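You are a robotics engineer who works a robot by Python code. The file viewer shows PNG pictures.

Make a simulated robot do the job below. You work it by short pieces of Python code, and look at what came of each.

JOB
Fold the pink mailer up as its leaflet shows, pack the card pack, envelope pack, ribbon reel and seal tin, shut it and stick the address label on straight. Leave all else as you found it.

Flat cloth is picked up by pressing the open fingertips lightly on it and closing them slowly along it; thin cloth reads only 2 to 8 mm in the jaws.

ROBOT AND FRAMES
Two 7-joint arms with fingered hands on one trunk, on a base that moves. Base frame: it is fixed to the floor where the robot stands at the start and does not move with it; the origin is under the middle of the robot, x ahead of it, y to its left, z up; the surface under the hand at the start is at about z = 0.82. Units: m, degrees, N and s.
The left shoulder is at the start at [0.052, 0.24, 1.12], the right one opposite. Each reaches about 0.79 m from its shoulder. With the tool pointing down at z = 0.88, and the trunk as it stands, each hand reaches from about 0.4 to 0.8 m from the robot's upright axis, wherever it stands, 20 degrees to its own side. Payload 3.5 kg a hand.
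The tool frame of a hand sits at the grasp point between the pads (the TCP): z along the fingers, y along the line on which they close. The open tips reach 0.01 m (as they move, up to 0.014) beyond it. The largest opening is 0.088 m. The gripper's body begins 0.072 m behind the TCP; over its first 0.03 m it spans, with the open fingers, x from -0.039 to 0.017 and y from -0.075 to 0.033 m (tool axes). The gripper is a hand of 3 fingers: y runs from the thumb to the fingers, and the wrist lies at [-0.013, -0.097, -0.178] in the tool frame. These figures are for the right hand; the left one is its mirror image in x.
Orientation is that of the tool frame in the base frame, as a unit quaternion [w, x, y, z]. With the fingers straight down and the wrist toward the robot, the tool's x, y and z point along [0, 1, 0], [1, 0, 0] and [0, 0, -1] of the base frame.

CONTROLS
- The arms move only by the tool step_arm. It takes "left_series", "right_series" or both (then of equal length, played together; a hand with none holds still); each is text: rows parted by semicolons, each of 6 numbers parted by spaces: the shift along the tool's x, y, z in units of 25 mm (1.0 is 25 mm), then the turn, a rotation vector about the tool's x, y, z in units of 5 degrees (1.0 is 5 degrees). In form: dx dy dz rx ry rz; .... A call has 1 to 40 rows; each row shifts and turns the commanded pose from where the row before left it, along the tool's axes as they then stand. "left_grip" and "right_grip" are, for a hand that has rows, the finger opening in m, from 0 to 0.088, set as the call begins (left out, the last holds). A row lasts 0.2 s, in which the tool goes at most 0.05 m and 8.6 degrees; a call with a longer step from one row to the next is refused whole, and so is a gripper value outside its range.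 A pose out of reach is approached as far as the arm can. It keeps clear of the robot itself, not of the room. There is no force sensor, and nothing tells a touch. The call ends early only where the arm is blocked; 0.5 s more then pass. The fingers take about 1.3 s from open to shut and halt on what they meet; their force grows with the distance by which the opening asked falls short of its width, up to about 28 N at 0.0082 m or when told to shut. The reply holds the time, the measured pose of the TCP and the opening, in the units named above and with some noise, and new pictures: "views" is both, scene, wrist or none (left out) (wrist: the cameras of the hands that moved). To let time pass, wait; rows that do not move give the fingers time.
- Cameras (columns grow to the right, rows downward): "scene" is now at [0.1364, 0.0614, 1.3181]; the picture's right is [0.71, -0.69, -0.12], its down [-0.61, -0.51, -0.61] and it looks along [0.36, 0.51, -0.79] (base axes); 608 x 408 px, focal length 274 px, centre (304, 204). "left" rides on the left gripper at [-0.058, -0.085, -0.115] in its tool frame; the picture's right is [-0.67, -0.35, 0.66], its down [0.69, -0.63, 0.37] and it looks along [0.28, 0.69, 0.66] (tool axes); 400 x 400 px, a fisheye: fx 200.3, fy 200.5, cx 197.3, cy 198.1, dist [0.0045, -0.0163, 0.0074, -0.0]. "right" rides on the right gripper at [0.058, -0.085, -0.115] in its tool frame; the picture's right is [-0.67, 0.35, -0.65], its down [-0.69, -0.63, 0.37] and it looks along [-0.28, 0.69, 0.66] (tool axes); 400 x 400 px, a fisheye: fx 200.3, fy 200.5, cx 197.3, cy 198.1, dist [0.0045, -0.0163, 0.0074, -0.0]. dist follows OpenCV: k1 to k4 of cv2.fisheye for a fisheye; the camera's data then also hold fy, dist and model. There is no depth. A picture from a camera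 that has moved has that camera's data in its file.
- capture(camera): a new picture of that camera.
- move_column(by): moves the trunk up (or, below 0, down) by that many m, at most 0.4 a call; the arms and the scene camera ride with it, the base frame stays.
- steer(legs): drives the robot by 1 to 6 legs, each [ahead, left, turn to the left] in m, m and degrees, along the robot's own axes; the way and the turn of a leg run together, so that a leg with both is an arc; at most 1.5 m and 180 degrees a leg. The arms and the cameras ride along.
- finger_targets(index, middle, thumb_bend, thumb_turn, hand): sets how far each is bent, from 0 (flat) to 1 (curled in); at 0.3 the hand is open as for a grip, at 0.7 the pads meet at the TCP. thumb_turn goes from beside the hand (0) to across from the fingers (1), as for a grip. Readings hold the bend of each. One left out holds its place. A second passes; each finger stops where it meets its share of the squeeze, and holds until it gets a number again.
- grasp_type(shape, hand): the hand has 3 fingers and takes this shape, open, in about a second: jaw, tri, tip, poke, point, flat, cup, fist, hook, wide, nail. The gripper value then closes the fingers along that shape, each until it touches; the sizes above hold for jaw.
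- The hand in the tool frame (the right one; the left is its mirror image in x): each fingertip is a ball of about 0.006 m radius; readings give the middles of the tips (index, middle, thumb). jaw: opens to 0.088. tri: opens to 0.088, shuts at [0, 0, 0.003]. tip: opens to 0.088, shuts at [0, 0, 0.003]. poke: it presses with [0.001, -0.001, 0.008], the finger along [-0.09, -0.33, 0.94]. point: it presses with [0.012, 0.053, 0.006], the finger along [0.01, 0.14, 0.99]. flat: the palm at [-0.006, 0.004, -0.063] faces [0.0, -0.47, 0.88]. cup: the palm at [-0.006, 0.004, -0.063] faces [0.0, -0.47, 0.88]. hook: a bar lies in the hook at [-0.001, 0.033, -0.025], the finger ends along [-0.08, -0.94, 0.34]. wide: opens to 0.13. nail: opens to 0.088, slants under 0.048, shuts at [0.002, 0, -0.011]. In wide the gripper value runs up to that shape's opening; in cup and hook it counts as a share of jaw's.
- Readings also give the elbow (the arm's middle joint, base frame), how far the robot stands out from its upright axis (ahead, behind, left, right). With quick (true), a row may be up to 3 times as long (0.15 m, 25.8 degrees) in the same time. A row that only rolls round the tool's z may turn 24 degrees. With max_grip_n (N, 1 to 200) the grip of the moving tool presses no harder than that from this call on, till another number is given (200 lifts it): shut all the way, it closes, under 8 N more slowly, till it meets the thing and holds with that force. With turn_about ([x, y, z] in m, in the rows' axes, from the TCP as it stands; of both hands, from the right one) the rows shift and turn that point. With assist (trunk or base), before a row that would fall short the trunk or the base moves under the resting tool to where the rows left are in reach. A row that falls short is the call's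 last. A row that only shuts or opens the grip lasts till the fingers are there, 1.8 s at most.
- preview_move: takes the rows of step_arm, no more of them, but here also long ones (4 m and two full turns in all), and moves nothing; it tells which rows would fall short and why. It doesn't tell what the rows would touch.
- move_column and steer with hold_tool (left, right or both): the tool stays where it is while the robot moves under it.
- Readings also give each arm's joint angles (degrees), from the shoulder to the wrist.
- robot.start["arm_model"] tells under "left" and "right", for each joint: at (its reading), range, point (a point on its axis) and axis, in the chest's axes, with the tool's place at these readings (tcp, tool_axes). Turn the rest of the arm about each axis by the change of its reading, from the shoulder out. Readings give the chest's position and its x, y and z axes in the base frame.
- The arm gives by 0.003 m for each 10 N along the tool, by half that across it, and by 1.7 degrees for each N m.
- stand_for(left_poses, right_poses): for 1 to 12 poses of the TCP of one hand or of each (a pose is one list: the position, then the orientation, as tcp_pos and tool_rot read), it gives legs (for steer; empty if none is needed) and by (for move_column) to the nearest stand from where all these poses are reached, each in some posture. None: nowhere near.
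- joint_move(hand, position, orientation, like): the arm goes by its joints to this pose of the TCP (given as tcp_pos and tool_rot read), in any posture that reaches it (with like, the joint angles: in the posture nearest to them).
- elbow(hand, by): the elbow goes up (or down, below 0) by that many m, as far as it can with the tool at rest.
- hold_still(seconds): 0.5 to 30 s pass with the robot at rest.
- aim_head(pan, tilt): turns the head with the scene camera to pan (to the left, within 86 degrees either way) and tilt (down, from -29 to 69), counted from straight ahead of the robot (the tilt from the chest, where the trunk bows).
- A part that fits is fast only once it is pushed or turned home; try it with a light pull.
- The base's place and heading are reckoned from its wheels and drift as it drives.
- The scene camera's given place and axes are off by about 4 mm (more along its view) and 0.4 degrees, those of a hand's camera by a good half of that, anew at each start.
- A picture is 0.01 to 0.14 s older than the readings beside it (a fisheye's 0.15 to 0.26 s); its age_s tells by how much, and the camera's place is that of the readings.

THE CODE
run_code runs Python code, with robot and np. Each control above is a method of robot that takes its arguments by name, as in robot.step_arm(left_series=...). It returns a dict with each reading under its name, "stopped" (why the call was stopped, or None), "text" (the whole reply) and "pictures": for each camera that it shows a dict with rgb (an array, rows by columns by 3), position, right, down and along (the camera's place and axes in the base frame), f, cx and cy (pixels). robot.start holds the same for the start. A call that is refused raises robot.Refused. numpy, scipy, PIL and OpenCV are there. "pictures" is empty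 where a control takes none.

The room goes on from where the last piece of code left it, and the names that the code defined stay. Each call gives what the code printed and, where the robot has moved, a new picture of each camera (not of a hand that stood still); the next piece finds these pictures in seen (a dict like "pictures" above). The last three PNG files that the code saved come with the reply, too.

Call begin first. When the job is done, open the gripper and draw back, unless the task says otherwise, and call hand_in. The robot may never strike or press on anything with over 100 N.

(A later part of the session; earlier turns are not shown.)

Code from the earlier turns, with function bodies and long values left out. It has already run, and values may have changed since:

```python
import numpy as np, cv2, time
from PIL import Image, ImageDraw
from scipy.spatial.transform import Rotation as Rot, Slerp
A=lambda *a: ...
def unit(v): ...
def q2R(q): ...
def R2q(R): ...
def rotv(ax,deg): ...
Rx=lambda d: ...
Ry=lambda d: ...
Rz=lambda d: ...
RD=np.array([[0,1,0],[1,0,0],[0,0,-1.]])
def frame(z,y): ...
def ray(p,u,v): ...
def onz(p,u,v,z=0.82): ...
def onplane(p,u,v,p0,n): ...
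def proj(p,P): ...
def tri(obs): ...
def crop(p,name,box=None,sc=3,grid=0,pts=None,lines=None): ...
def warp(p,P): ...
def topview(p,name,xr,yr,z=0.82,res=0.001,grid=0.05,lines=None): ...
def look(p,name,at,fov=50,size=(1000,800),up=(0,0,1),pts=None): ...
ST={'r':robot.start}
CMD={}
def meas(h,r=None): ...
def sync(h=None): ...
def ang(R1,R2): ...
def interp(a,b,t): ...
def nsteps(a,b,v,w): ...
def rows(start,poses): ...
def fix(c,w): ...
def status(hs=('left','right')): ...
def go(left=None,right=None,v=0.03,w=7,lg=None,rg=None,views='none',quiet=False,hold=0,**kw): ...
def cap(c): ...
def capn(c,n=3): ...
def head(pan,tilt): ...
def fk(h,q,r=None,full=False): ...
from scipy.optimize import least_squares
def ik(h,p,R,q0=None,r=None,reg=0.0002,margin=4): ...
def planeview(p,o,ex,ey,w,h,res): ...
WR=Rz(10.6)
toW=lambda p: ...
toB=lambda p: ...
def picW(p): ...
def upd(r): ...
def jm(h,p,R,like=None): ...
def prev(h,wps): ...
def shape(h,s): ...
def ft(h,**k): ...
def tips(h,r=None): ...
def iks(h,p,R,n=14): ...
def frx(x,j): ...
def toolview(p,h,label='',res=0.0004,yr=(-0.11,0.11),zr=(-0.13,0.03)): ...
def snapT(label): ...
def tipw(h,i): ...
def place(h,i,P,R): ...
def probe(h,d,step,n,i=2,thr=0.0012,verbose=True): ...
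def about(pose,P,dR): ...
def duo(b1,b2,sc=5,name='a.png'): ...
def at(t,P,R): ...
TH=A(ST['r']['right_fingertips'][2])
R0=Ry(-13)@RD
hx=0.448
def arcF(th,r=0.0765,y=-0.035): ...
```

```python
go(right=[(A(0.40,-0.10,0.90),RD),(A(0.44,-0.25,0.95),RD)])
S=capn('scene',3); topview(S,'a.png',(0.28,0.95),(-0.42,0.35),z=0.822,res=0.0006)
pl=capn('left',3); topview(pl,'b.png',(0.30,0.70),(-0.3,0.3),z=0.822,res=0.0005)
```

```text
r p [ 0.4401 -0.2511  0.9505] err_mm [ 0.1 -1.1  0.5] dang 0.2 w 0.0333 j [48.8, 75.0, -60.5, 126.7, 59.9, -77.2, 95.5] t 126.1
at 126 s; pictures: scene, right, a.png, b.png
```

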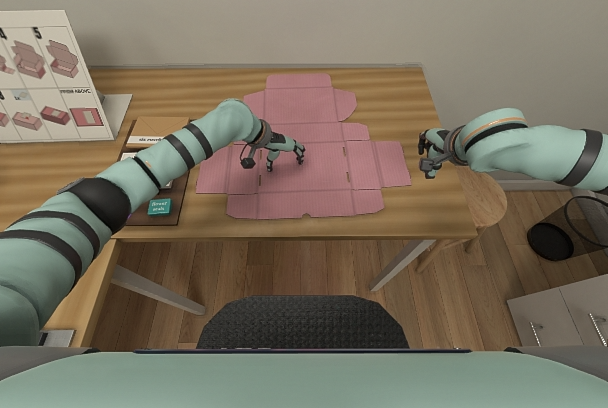

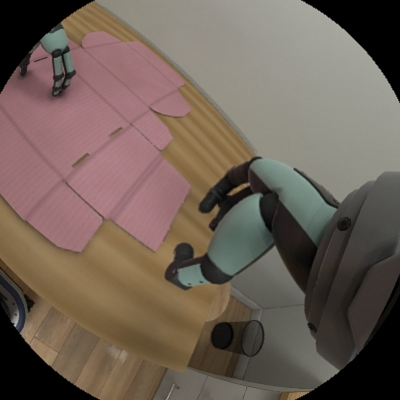

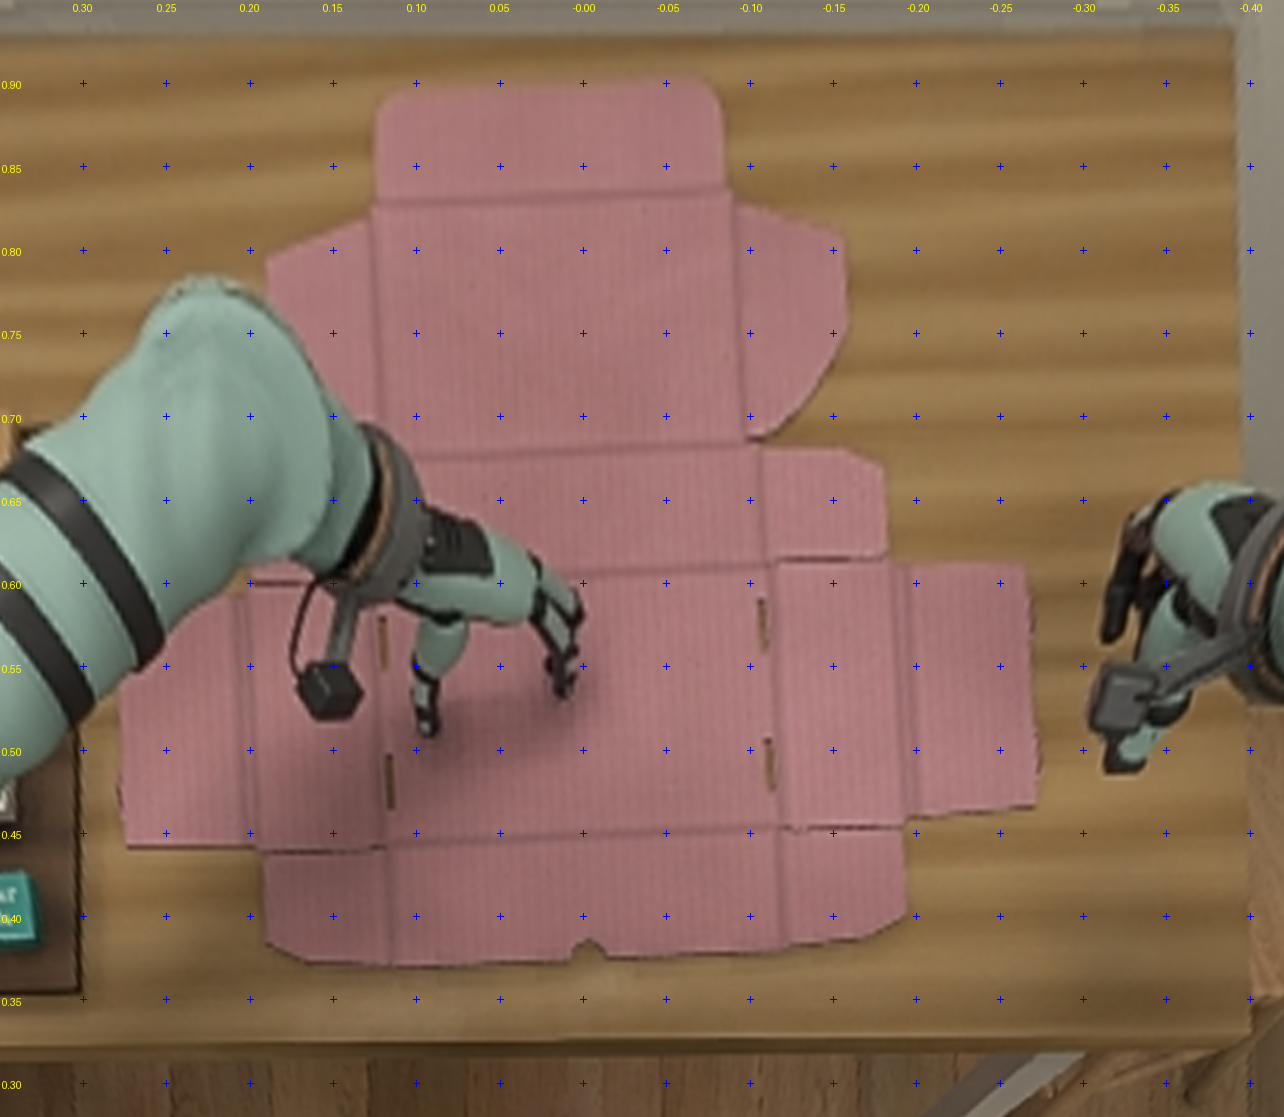

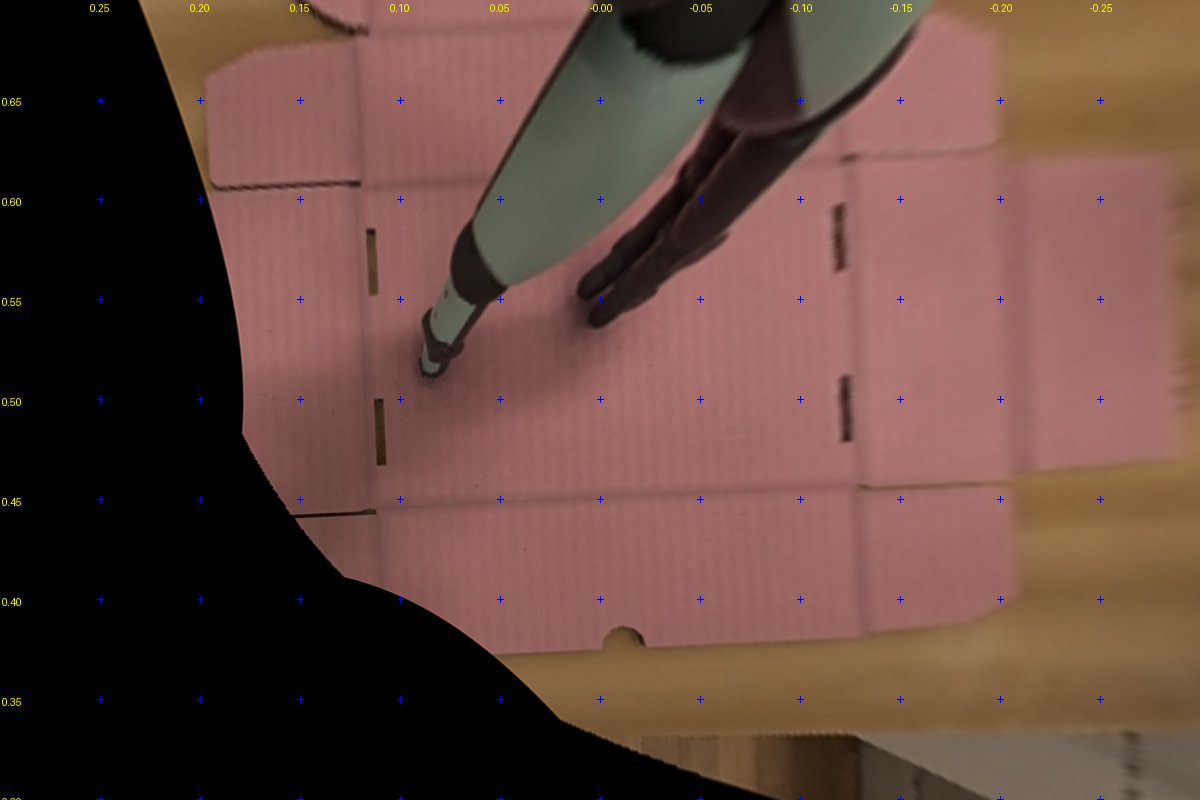

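```python
go(left=[(CMD['left'][0]+A(0,0,0.04),None),(A(0.50,0.25,1.0),Rz(-40)@RD)])
shape('right','jaw')
VIEWS=[]
def addv(c):
    upd(robot.hold_still(seconds=0.5))
    ps=[cap(c) for i in range(3)]; p=dict(ps[-1]); p['rgb']=np.mean([q['rgb'] for q in ps],0).round().astype(np.uint8)
    for k in('position','right','down','along'): p[k]=np.mean([q[k] for q in ps],0)
    VIEWS.append((c,p))
for h,s in(('left',1),('right',-1)):
    for P,yaw,tl in [((0.50,0.25,1.0),-40,0),((0.55,0.12,0.90),-60,10),((0.45,0.15,0.90),-10,0),((0.58,0.10,1.02),-70,20),((0.48,0.05,0.97),10,10),((0.60,0.25,0.92),-50,0)]:
        tg=(A(P[0],s*P[1],P[2]),Rz(s*yaw)@Ry(tl)@RD)
        go(**{h:tg},quiet=True); addv(h)
    go(**{h:(A(0.50,s*0.33,1.03),Rz(-s*20)@RD)})
for pan,tilt in[(0,58),(20,45),(-20,65),(0,45)]:
    head(pan,tilt); addv('scene')
Image.fromarray(np.vstack([np.hstack([v[1]['rgb'] for v in VIEWS[i:i+6]]) for i in(0,6)])).resize((1800,600)).save('a.png')
```

```text
l p [0.5011 0.2501 0.9996] err_mm [ 1.1  0.1 -0.4] dang 0.2 w 0.0694 j [44.4, 66.8, -37.5, 105.2, 95.2, -69.3, 20.5] t 128.9
l p [0.5003 0.3308 1.0277] err_mm [ 0.3  0.8 -2.3] dang 0.2 w 0.0694 j [49.1, 83.4, -46.5, 107.8, 92.5, -59.5, 36.3] t 146.5
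r p [ 0.5007 -0.3291  1.0302] err_mm [0.7 0.9 0.2] dang 0.5 w 0.0864 j [69.7, 88.8, -74.4, 108.1, 93.1, -46.2, 34.8] t 164.2
at 171 s; pictures: scene, right, left, a.png
```

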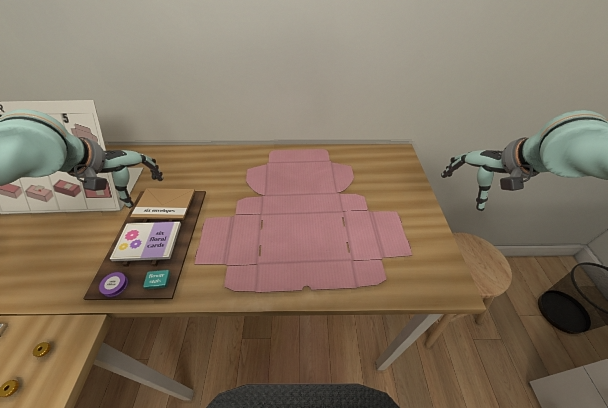

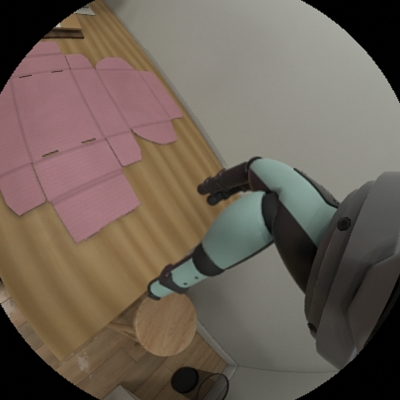

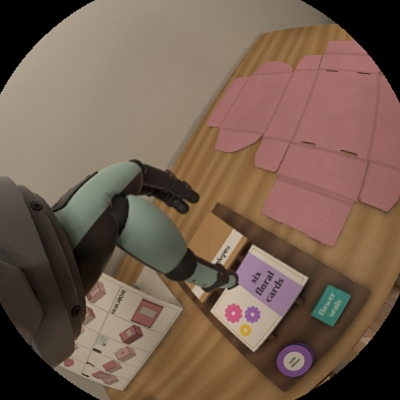

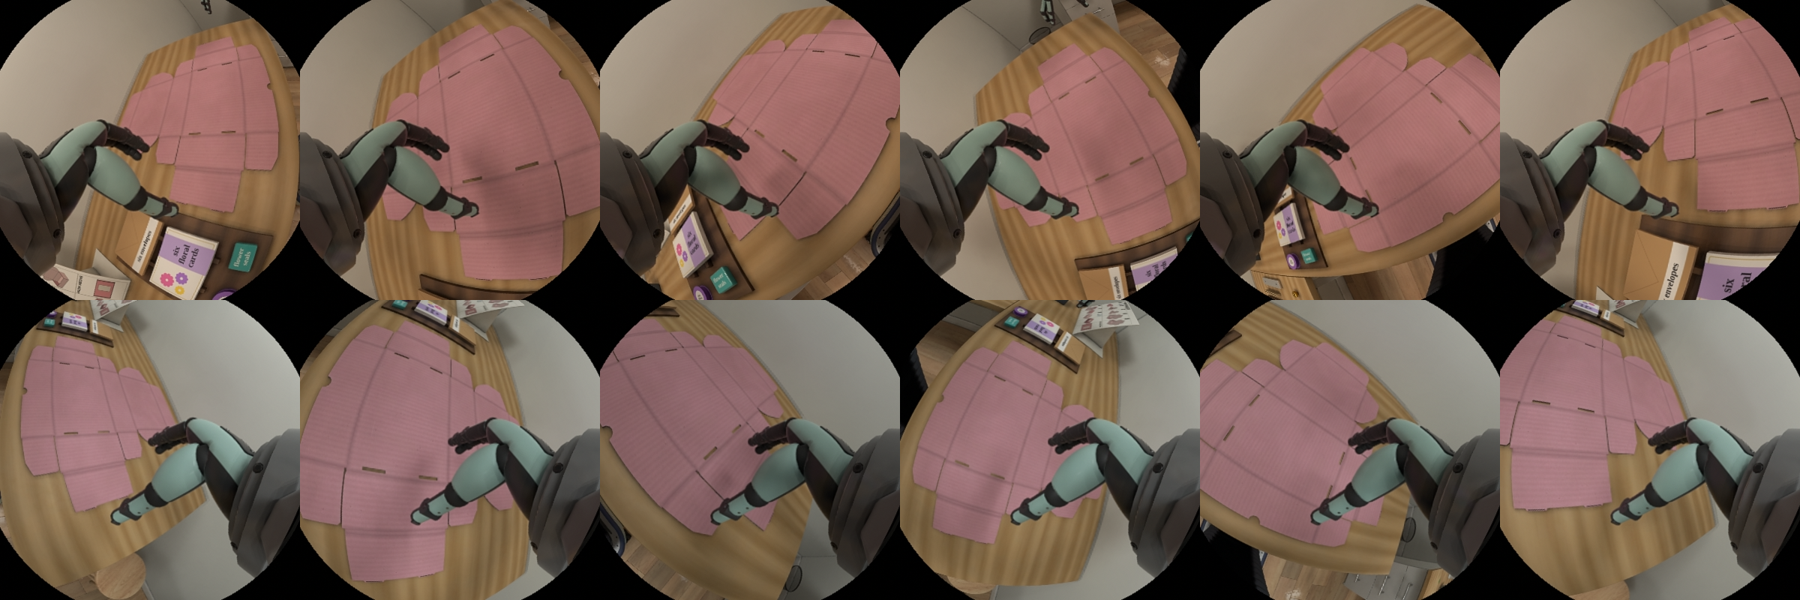

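```python
from scipy.ndimage import map_coordinates
def corr(p,c):
    M=np.column_stack([p['right'],p['down'],p['along']]); U_,S_,V_=np.linalg.svd(M); M=U_@V_
    M2=M@Rot.from_rotvec(c[3:]).as_matrix(); q=dict(p); q['position']=np.array(p['position'])+M@c[:3]
    q['right'],q['down'],q['along']=M2.T; return q
# edges: (axis of normal, sign, param index, range along)
E0=np.array([0.1535,0.193,0.075,0.276,0.376,0.105,0.175])
def edge_samples():
    out=[]
    for s in(1,-1):
        for t in np.linspace(0.025,0.11,6): out.append((0,-1,0,s*t))
        for t in np.linspace(0.088,0.125,4): out+= [(1,s,1,t),(1,s,1,-t)]
        for t in np.linspace(0.215,0.265,4): out+= [(0,1,2,s*t),(0,-1,2,s*t)]
        for t in np.linspace(-0.018,0.018,4): out.append((1,s,3,t))
        for t in np.linspace(0.01,0.075,4): out.append((0,1,4,s*t))
        for t in np.linspace(0.318,0.345,3): out.append((1,s,5,t))
        for t in np.linspace(0.235,0.268,3): out.append((1,s,6,t))
    return np.array(out)
ES=edge_samples()
def modelpts(pose,E,z=0.822):
    ax=ES[:,0].astype(int); n=np.zeros((len(ES),3)); P=np.zeros((len(ES),3)); i=np.arange(len(ES))
    n[i,ax]=ES[:,1]; P[i,ax]=ES[:,1]*E[ES[:,2].astype(int)]; P[i,1-ax]=ES[:,3]
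    R=Rz(np.degrees(pose[2])); return P@R.T+A(pose[0],pose[1],z), n@R.T
def imnormal(q,P,n):
    t=np.cross(n,[0,0,1]); u=proj(q,P); dt=proj(q,P+t*1e-3)-u; dn=proj(q,P+n*1e-3)-u
    m=np.stack([-dt[:,1],dt[:,0]],1); m/=np.linalg.norm(m,axis=1)[:,None]; m*=np.sign((m*dn).sum(1))[:,None]; return u,m
x=np.r_[np.zeros(18),0.527,0.003,np.radians(2.4),E0,0.822]
CI={'left':0,'right':6,'scene':12}
for it,W in enumerate([7,5,4,4]):
    OBS=[]
    P,n=modelpts(x[18:21],x[21:28],x[28])
    for c,p in VIEWS:
        q=corr(p,x[CI[c]:CI[c]+6]); u,m=imnormal(q,P,n); im=p['rgb'].astype(float)
        pk=im[...,0]+im[...,2]-2*im[...,1]; s=np.arange(-W,W+.01,0.25); idx=[];uv=[]
        for i in range(len(P)):
            L=u[i]+s[:,None]*m[i]
            if L.min()<2 or L[:,0].max()>im.shape[1]-3 or L[:,1].max()>im.shape[0]-3: continue
            g=map_coordinates(pk,[L[:,1],L[:,0]],order=1); e=im[int(L[-1,1]),int(L[-1,0])]
            a_,b_=g[:4].mean(),g[-4:].mean()
            if a_-b_<28 or not(e[0]>e[1]>e[2]+20): continue
            k=np.where(g<(a_+b_)/2)[0][0]
            if k<2: continue
            f=(g[k-1]-(a_+b_)/2)/(g[k-1]-g[k]); idx.append(i); uv.append(L[k-1]+f*(L[k]-L[k-1]))
        OBS.append((c,p,np.array(idx),np.array(uv),m[idx]))
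    def res(x):
        P,n=modelpts(x[18:21],x[21:28],x[28]); o=[]
        for c,p,idx,uv,m in OBS:
            o.append(((proj(corr(p,x[CI[c]:CI[c]+6]),P[idx])-uv)*m).sum(1))
        pr=np.r_[[x[k:k+3]/0.003 for k in(0,6,12)]].ravel(); pr2=np.r_[[x[k+3:k+6]/0.006 for k in(0,6,12)]].ravel()
        return np.r_[np.concatenate(o),pr*0.5,pr2*0.5,(x[28]-0.822)/0.001]
    sol=least_squares(res,x,loss='soft_l1',f_scale=0.5,x_scale=0.001); x=sol.x
    print(it,[len(o[2]) for o in OBS],np.sqrt(np.mean(sol.fun**2)),np.median(abs(sol.fun)))
print(x[:18].reshape(3,6)*[1000,1000,1000,57.3,57.3,57.3]); print(x[18:20],np.degrees(x[20]),x[21:])
```

```text
0 [59, 54, 34, 60, 45, 42, 54, 51, 32, 55, 45, 38, 64, 64, 64, 64] 0.38153573214183173 0.1786822987929042
1 [60, 57, 33, 62, 47, 39, 54, 55, 31, 58, 47, 41, 72, 71, 72, 70] 0.3367094802844213 0.16785397298507324
2 [63, 57, 33, 62, 52, 45, 60, 55, 32, 59, 51, 45, 72, 72, 72, 72] 0.32394163329162806 0.16341616677839102
3 [63, 57, 33, 62, 52, 45, 62, 55, 32, 59, 51, 45, 72, 72, 72, 72] 0.32393412890310497 0.1644973846743152
[[ 1.5906  1.3458 -1.4209 -0.0773  0.3011  0.0859]
 [ 2.0758  2.1455  0.5047 -0.3743 -0.2458  0.2437]
 [ 1.2722  2.2737 -4.278   0.2736  0.2584  0.1131]]
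[ 0.5296 -0.0003] 2.5397495414508993 [0.1546 0.1933 0.0752 0.2759 0.3772 0.1052 0.1757 0.8225]
at 171 s; pictures: none, as the robot has not moved
```

```python
CAL={k:x[i:i+6].copy() for k,i in CI.items()}
import pickle; pickle.dump(CAL,open('cal.pkl','wb'))
def upd(r):
    if not r.get('W'):
        for h in('left','right'):
            if h+'_tcp_pos' in r:
                r[h+'_tcp_pos']=toW(r[h+'_tcp_pos']); r[h+'_tool_rot']=R2q(WR.T@q2R(r[h+'_tool_rot'])); r[h+'_elbow']=toW(r[h+'_elbow'])
        if 'chest position' in r:
            r['chest position']=toW(r['chest position']); r['chest axes']=(WR.T@np.array(r['chest axes']).T).T
        r['pictures']={k:corr(picW(v),CAL[k]) for k,v in r.get('pictures',{}).items()}
        r['W']=True
    if 'left_tcp_pos' in r: ST['r']=r
    if r.get('stopped'): print('STOPPED:',r['stopped'])
    return r
def capn(c,n=3):
    ps=[cap(c) for i in range(n)]; p=dict(ps[-1]); p['rgb']=np.mean([q['rgb'] for q in ps],0).round().astype(np.uint8)
    for k in('position','right','down','along'): p[k]=np.mean([q[k] for q in ps],0)
    return p
def wait(s=0.5): return upd(robot.hold_still(seconds=s))
head(0,60)
RL=Rz(-65)@Ry(0.7)@RD
go(left=[(A(0.52,0.15,0.97),Rz(-50)@RD),(A(0.555,0.03,0.90),RL),(A(0.555,0.03,0.838),RL)],lg=0.07)
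go(left=(A(0.555,0.03,0.828),RL),v=0.003); print(tips('left'))
c=CMD['left']; n=about(c,A(0.5296,0,0.82),Rz(-2.5)); n=(n[0]+A(-0.085,-0.03,0),n[1])
go(left=n,v=0.006); print(tips('left'))
S=capn('scene',2); topview(S,'a.png',(0.25,0.85),(-0.42,0.35),z=0.822,res=0.0007)
```

```text
l p [0.5551 0.0295 0.8368] err_mm [ 0.1 -0.5 -1.2] dang 0.3 w 0.0694 j [58.4, 23.3, -57.7, 59.2, 92.1, -56.0, -16.5] t 175.9
l p [0.5551 0.027  0.832 ] err_mm [ 0.1 -3.   4. ] dang 0.6 w 0.0691 j [57.8, 22.5, -57.3, 57.8, 92.0, -54.8, -18.3] t 177.0
[[ 0.5686 -0.0127  0.8292]
 [ 0.5796 -0.0042  0.8297]
 [ 0.5385  0.0641  0.8295]]
l p [ 0.473  -0.0024  0.8325] err_mm [ 1.8 -1.2  4.5] dang 1.0 w 0.0698 j [52.0, 28.1, -62.2, 82.0, 77.2, -54.7, 2.9] t 180.5
[[ 0.485  -0.0426  0.83  ]
 [ 0.4985 -0.0359  0.8291]
 [ 0.4577  0.0352  0.8297]]
at 180 s; pictures: scene, left, a.png
```

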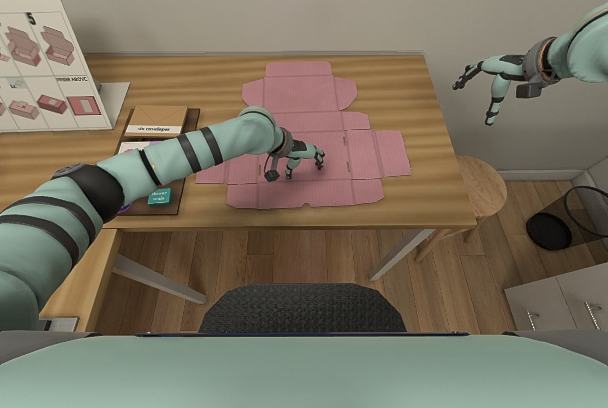

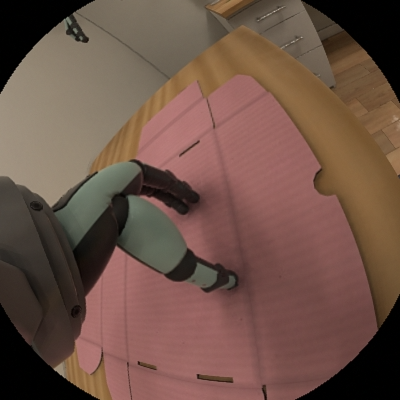

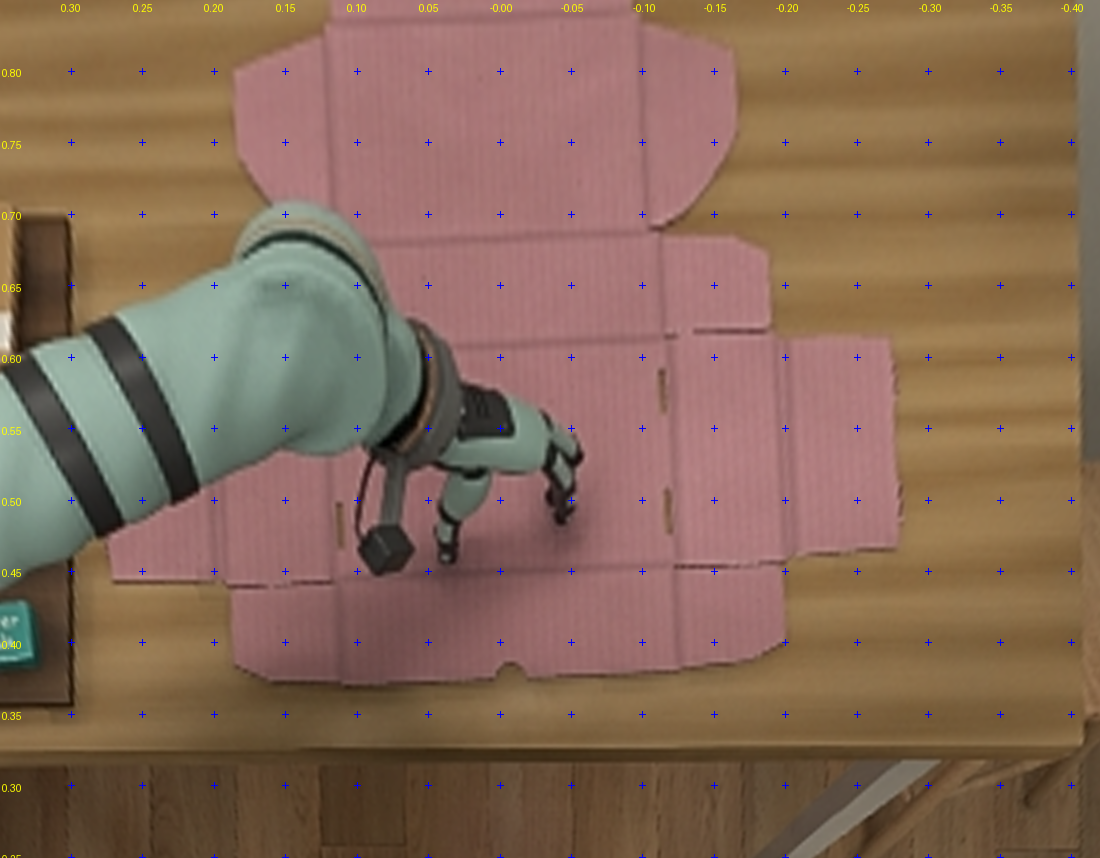

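```python
go(left=[(CMD['left'][0]+A(0,0,0.025),None),(A(0.555,0.02,0.86),Rz(-70)@RD)],v=0.015)
shape('left','wide'); wait(1); print(ST['r']['left_fingertips'],ST['r']['left_width'])
go(left=(None,None),lg=0.115); wait(0.5); print(ST['r']['left_fingertips'],ST['r']['left_width'])
t=np.array(ST['r']['left_fingertips']); zt=t[:,2].max()
go(left=(A(0.555,0.02,0.832+zt),None),v=0.008)
tw=probe('left',[0,0,-1],0.002,6,i=1,thr=0.0025); print(tips('left'))
go(left=(CMD['left'][0]+A(-0.03,-0.01,0),None),v=0.005); print(tips('left'))
S=capn('scene',2); topview(S,'a.png',(0.25,0.85),(-0.42,0.35),z=0.822,res=0.0009)
```

```text
l p [0.5556 0.0189 0.8605] err_mm [ 0.6 -1.1  0.5] dang 0.5 w 0.07 j [60.3, 23.0, -56.1, 58.9, 97.1, -60.5, -20.7] t 183.2
[[-0.0046, 0.0704, -0.0117], [0.0086, 0.0716, -0.0112], [0.0001, -0.071, -0.014]] 0.1294
l p [0.5556 0.019  0.8604] err_mm [ 0.6 -1.   0.4] dang 0.5 w 0.1169 j [60.3, 23.0, -56.1, 58.9, 97.1, -60.4, -20.7] t 186.4
[[-0.0049, 0.0629, -0.0059], [0.009, 0.0638, -0.0053], [0.0003, -0.063, -0.0063]] 0.1154
l p [0.5547 0.0199 0.8266] err_mm [-0.3 -0.1 -0.1] dang 0.5 w 0.1156 j [58.4, 19.5, -55.5, 52.5, 96.6, -57.8, -27.1] t 188.3
cmd [ 0.5855 -0.0373  0.8299] tip [ 0.5845 -0.0385  0.8282] lag -1.7 arm -1.3 fing [0. 0. 0.]
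cmd [ 0.5855 -0.0373  0.8279] tip [ 0.585  -0.0372  0.8286] lag 0.7 arm -0.1 fing [-0.2 -0.2 -0.5]
cmd [ 0.5855 -0.0373  0.8259] tip [ 0.5849 -0.0377  0.8285] lag 2.6 arm 1.5 fing [-0.2 -0.2 -0.5]
[[ 0.5715 -0.0413  0.8287]
 [ 0.5849 -0.0377  0.8285]
 [ 0.5321  0.0791  0.8282]]
l p [0.5266 0.009  0.8224] err_mm [ 1.6 -1.   1.7] dang 0.7 w 0.1196 j [55.1, 22.3, -57.7, 63.0, 90.5, -55.0, -19.0] t 192.1
[[ 0.5434 -0.0518  0.829 ]
 [ 0.5563 -0.047   0.8289]
 [ 0.504   0.0686  0.8283]]
at 192 s; pictures: scene, left, a.png
```

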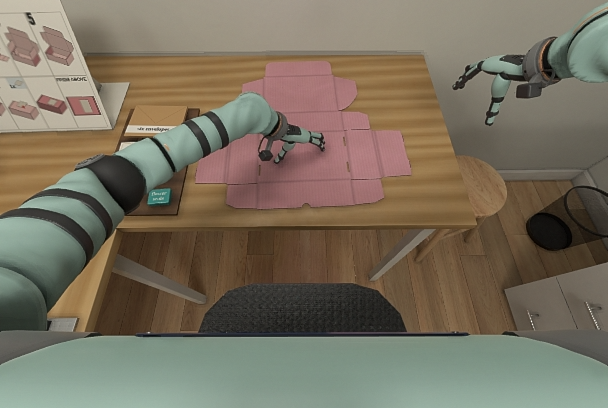

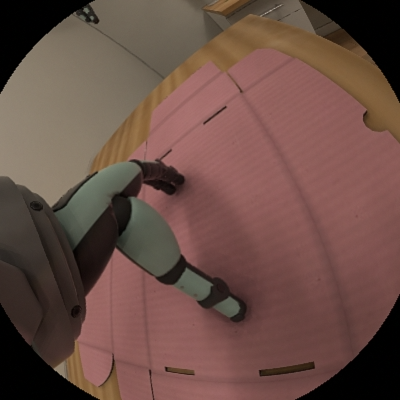

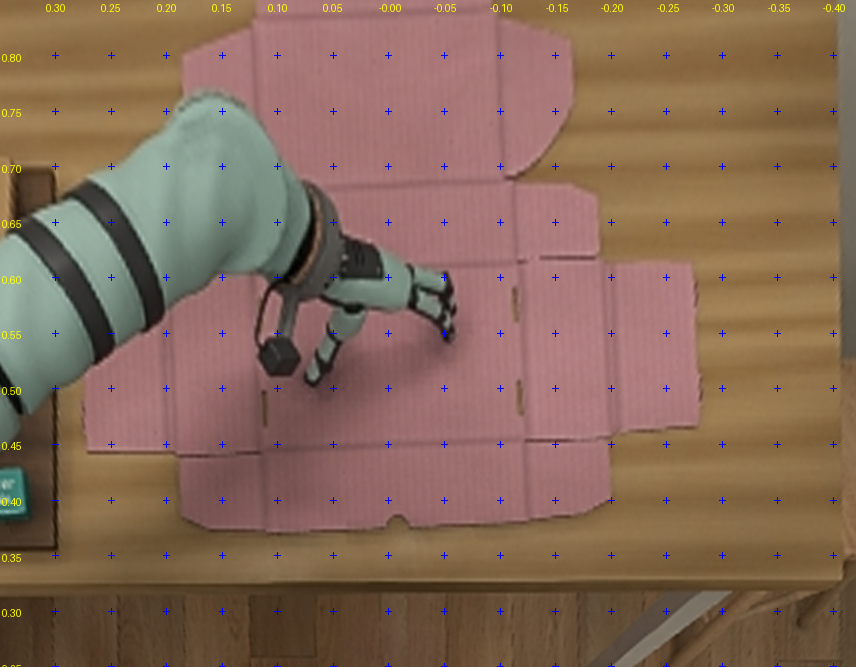

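```python
go(left=[(CMD['left'][0]+A(0,0,0.04),None),(A(0.56,0.22,0.93),RD)])
shape('left','nail'); shape('right','nail'); wait(0.5)
Rp=Ry(7)@RD
go(left=(A(0.58,0.235,0.88),Rp),right=(A(0.60,-0.235,0.88),Rp),lg=0.042,rg=0.042); wait(0.5)
IL=A(ST['r']['left_fingertips'][0]); IR=A(ST['r']['right_fingertips'][0]); print(IL,IR)
go(left=at(IL,A(0.610,0.235,0.832),Rp),right=at(IR,A(0.630,-0.235,0.832),Rp),v=0.01)
probe('left',[0,0,-1],0.0015,7,i=0,thr=0.0016); probe('right',[0,0,-1],0.0015,7,i=0,thr=0.0016)
```

```text
l p [0.5599 0.2206 0.9295] err_mm [-0.1  0.6 -0.5] dang 0.2 w 0.114 j [50.4, 51.1, -50.2, 96.0, 60.9, -78.8, 76.2] t 195.4
l p [0.5804 0.2338 0.88  ] err_mm [ 0.4 -1.2  0. ] dang 0.2 w 0.0418 j [52.1, 45.5, -52.0, 80.0, 65.8, -73.8, 64.5] t 200.5
r p [ 0.6006 -0.2352  0.8807] err_mm [ 0.6 -0.2  0.7] dang 0.4 w 0.0416 j [69.6, 49.7, -81.2, 73.9, 75.2, -55.7, 67.0] t 200.5
[-0.0011  0.027  -0.0112] [ 0.0011  0.0273 -0.0098]
l p [0.5821 0.2341 0.8229] err_mm [ 0.3 -2.  -1.3] dang 0.2 w 0.0418 j [50.0, 41.1, -55.0, 71.5, 60.0, -64.3, 60.6] t 203.2
r p [ 0.6005 -0.235   0.8263] err_mm [-1.2  1.1  0.7] dang 0.2 w 0.0416 j [65.1, 44.1, -81.4, 65.5, 70.7, -49.5, 63.8] t 203.2
cmd [0.61   0.235  0.8305] tip [0.6101 0.2344 0.829 ] lag -1.5 arm -1.5 fing [0. 0. 0.]
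cmd [0.61  0.235 0.829] tip [0.6111 0.2344 0.8281] lag -0.9 arm -0.9 fing [0. 0. 0.]
cmd [0.61   0.235  0.8275] tip [0.6101 0.2341 0.8256] lag -1.9 arm -1.9 fing [0. 0. 0.]
cmd [0.61  0.235 0.826] tip [0.6097 0.2356 0.8263] lag 0.3 arm -0.5 fing [ 1.8 -0.5 -0.6]
cmd [0.61   0.235  0.8245] tip [0.6093 0.2337 0.8258] lag 1.3 arm 0.9 fing [-0.1 -1.2 -0.1]
cmd [0.61  0.235 0.823] tip [0.6091 0.2337 0.8256] lag 2.6 arm 2.1 fing [-0.1 -1.2 -0.1]
cmd [ 0.63   -0.235   0.8305] tip [ 0.6287 -0.2346  0.8307] lag 0.2 arm 0.4 fing [0. 0. 0.]
cmd [ 0.63  -0.235  0.829] tip [ 0.6301 -0.2346  0.8298] lag 0.8 arm 0.8 fing [0. 0. 0.]
cmd [ 0.63   -0.235   0.8275] tip [ 0.6281 -0.235   0.828 ] lag 0.5 arm 0.5 fing [0. 0. 0.]
cmd [ 0.63  -0.235  0.826] tip [ 0.6293 -0.2337  0.826 ] lag -0.0 arm -0.0 fing [0. 0. 0.]
cmd [ 0.63   -0.235   0.8245] tip [ 0.629  -0.2357  0.8272] lag 2.7 arm 1.1 fing [-0.5 -1.5 -1.4]
at 210 s; pictures: scene, right, left
```

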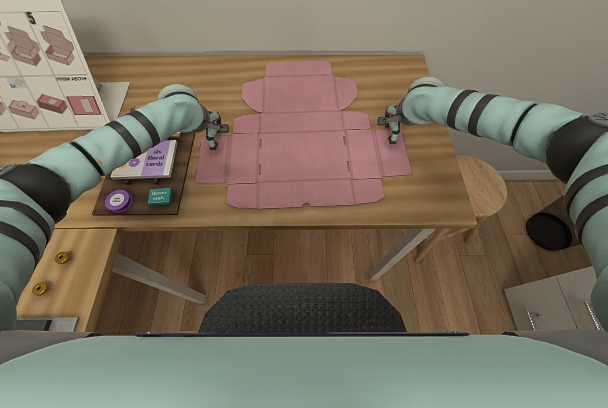

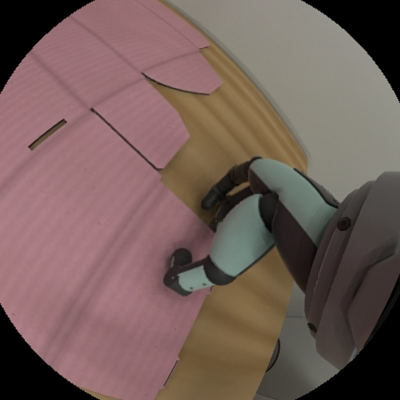

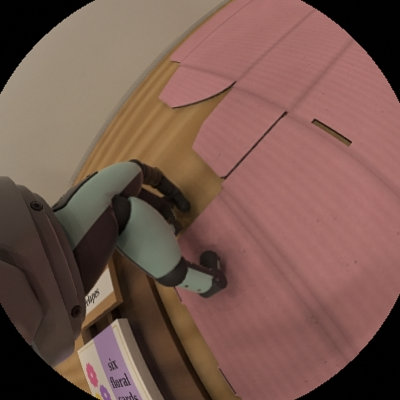

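```python
go(left=[at(IL,A(0.600,0.235,0.8255),Rp),at(IL,A(0.521,0.225,0.8255),Rp)],right=[at(IR,A(0.621,-0.235,0.8257),Rp),at(IR,A(0.521,-0.245,0.8257),Rp)],v=0.005)
print(tips('left')[0],tips('right')[0])
S=capn('scene',2); topview(S,'a.png',(0.25,0.85),(-0.42,0.35),z=0.822,res=0.0009)
```

```text
l p [0.4952 0.2255 0.8193] err_mm [ 2.4 -0.6  1.6] dang 0.5 w 0.0416 j [39.2, 49.0, -54.1, 95.9, 52.7, -72.7, 76.8] t 215.4
r p [ 0.4926 -0.2455  0.8191] err_mm [-0.1  0.6 -0.2] dang 0.2 w 0.0428 j [57.0, 58.8, -81.6, 96.5, 54.3, -57.0, 87.3] t 215.4
[0.5232 0.2255 0.8266] [ 0.521  -0.2453  0.8265]
at 215 s; pictures: scene, right, left, a.png
```

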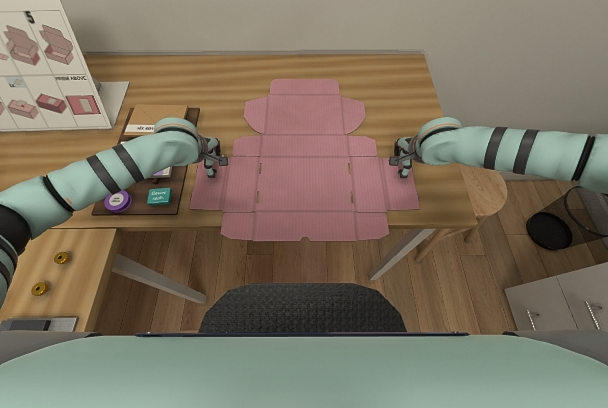

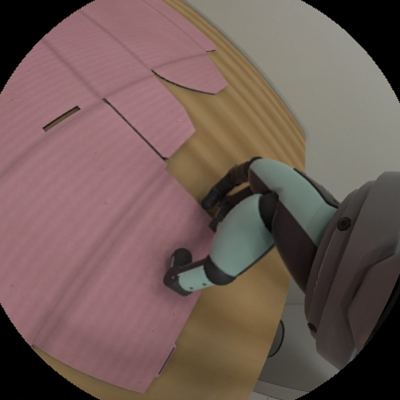

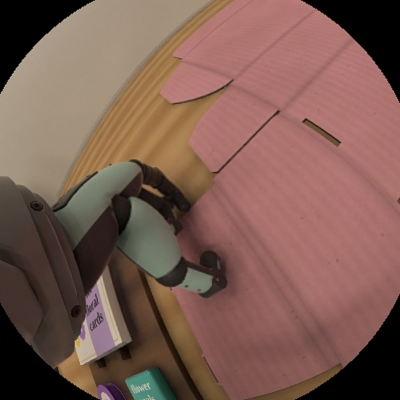

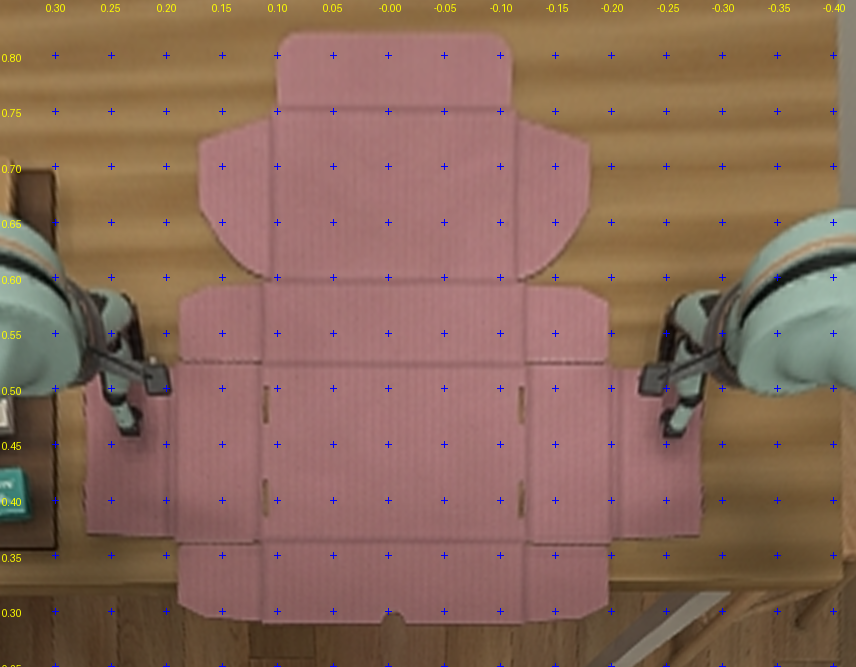

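```python
go(left=[(CMD['left'][0]+A(0.008,0,0.003),None),(CMD['left'][0]+A(0.008,0,0.09),None)],right=[(CMD['right'][0]+A(0.008,0,0.003),None),(CMD['right'][0]+A(0.008,0,0.09),None)],v=0.02)
res_=0.0004; xs=np.arange(0.39,-0.165,-res_); ys=np.arange(0.29,-0.0,-res_)
X,Y=np.meshgrid(xs,ys,indexing='ij'); acc=[]
for k,sg in[(3,1),(5,1),(9,-1),(11,-1),(1,1),(7,-1)]:
    c,p=VIEWS[k]; q=corr(p,CAL[c]); Pb=np.stack([X,sg*Y,0*X],-1)@Rz(2.54).T+A(0.5296,-0.0003,0.8225)
    acc.append(warp(q,Pb))
def gridim(im):
    I=Image.fromarray(im); D=ImageDraw.Draw(I)
    for xx in np.arange(-0.16,0.39,0.02): D.line([0,(0.39-xx)/res_,8,(0.39-xx)/res_],fill=(255,255,0)); D.text((10,(0.39-xx)/res_-5),'%.2f'%xx,fill=(255,255,0))
    for yy in np.arange(0.02,0.29,0.02): D.line([(0.29-yy)/res_,0,(0.29-yy)/res_,8],fill=(255,255,0)); D.text(((0.29-yy)/res_-10,10),'%.2f'%yy,fill=(255,255,0))
    return np.array(I)
Image.fromarray(np.hstack([gridim(acc[3]),gridim(acc[5])])).save('a.png')
from scipy.signal import find_peaks
from scipy.ndimage import gaussian_filter1d as gf
for im in acc[:2]+acc[3:]:
    g=im.astype(float).mean(2)
    for nm,prof,co in[('y@base',g[(abs(xs)<0.02)].mean(0),ys),('y@front',g[(xs<-0.09)&(xs>-0.13)].mean(0),ys),('y@back',g[(xs>0.09)&(xs<0.13)].mean(0),ys),('y@lid',g[(xs>0.22)&(xs<0.28)].mean(0),ys),('x',g[:,(ys>0.03)&(ys<0.09)].mean(1),xs)]:
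        pr=gf(prof,12)-gf(prof,2.5); pk,_=find_peaks(pr,height=1.3); print(nm,np.round(co[pk],4),end=' | ')
    print()
```

```text
l p [0.5019 0.224  0.9058] err_mm [ 1.  -2.1 -1.9] dang 0.3 w 0.042 j [46.3, 55.1, -51.6, 104.3, 66.3, -83.8, 80.7] t 217.0
r p [ 0.5018 -0.247   0.9091] err_mm [ 1.1 -0.9 -0.2] dang 0.1 w 0.0422 j [65.9, 66.4, -80.2, 105.2, 67.5, -64.2, 85.8] t 217.0
y@base [0.2776 0.2032 0.1956 0.1204] | y@front [0.1952 0.1176] | y@back [0.1948 0.1728 0.1528 0.1176] | y@lid [0.1776 0.132  0.112 ] | x [ 0.2     0.1544  0.0804 -0.0788 -0.156 ] | 
y@base [0.2772 0.2448 0.2216 0.2032 0.1956 0.1728 0.1652 0.1572 0.142  0.1208] | y@front [0.1892 0.1172] | y@back [0.2836 0.2708 0.194  0.1688 0.118 ] | y@lid [0.2808 0.1768 0.1612 0.1504 0.1348 0.124 ] | x [ 0.3772  0.3092  0.154   0.0796 -0.0792 -0.1436] | 
y@base [0.2772 0.2596 0.244  0.2364 0.2288 0.2212 0.2024 0.1952 0.1784 0.1712 0.1632 0.1556 0.148  0.1404 0.1204 0.1036] | y@front [0.194  0.1172] | y@back [0.2744 0.194  0.1176] | y@lid [0.1756 0.1624 0.1516 0.1368 0.1108] | x [ 0.3768  0.308   0.1544  0.08   -0.078  -0.1444] | 
y@base [0.2784 0.2532 0.2456 0.2224 0.2032 0.196  0.1732 0.158  0.1208 0.0336 0.026  0.0184] | y@front [0.2588 0.1956 0.1608 0.118  0.0976 0.0284 0.0052] | y@back [0.1952 0.1532 0.138  0.1268 0.0632 0.0484 0.0436 0.0288 0.02  ] | y@lid [0.1776 0.1096 0.0856 0.056 ] | x [ 0.2832  0.2632  0.246   0.238   0.106   0.0996  0.08   -0.0792 -0.1564] | 
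y@base [0.278  0.26   0.2372 0.2216 0.2028 0.1956 0.1804 0.1712 0.1488 0.1412 0.1212 0.1044 0.0968 0.074  0.0588 0.0512 0.0436 0.036  0.028  0.0208 0.0128 0.0052] | y@front [0.2736 0.1952 0.118  0.0944 0.0792 0.0332 0.0176] | y@back [0.1952 0.1532 0.0608 0.0472 0.0264] | y@lid [0.178  0.1088 0.0784 0.0108] | x [ 0.2392  0.2348  0.2204  0.1116  0.0988  0.0784 -0.0804 -0.1564] |
at 217 s; pictures: scene, right, left, a.png
```

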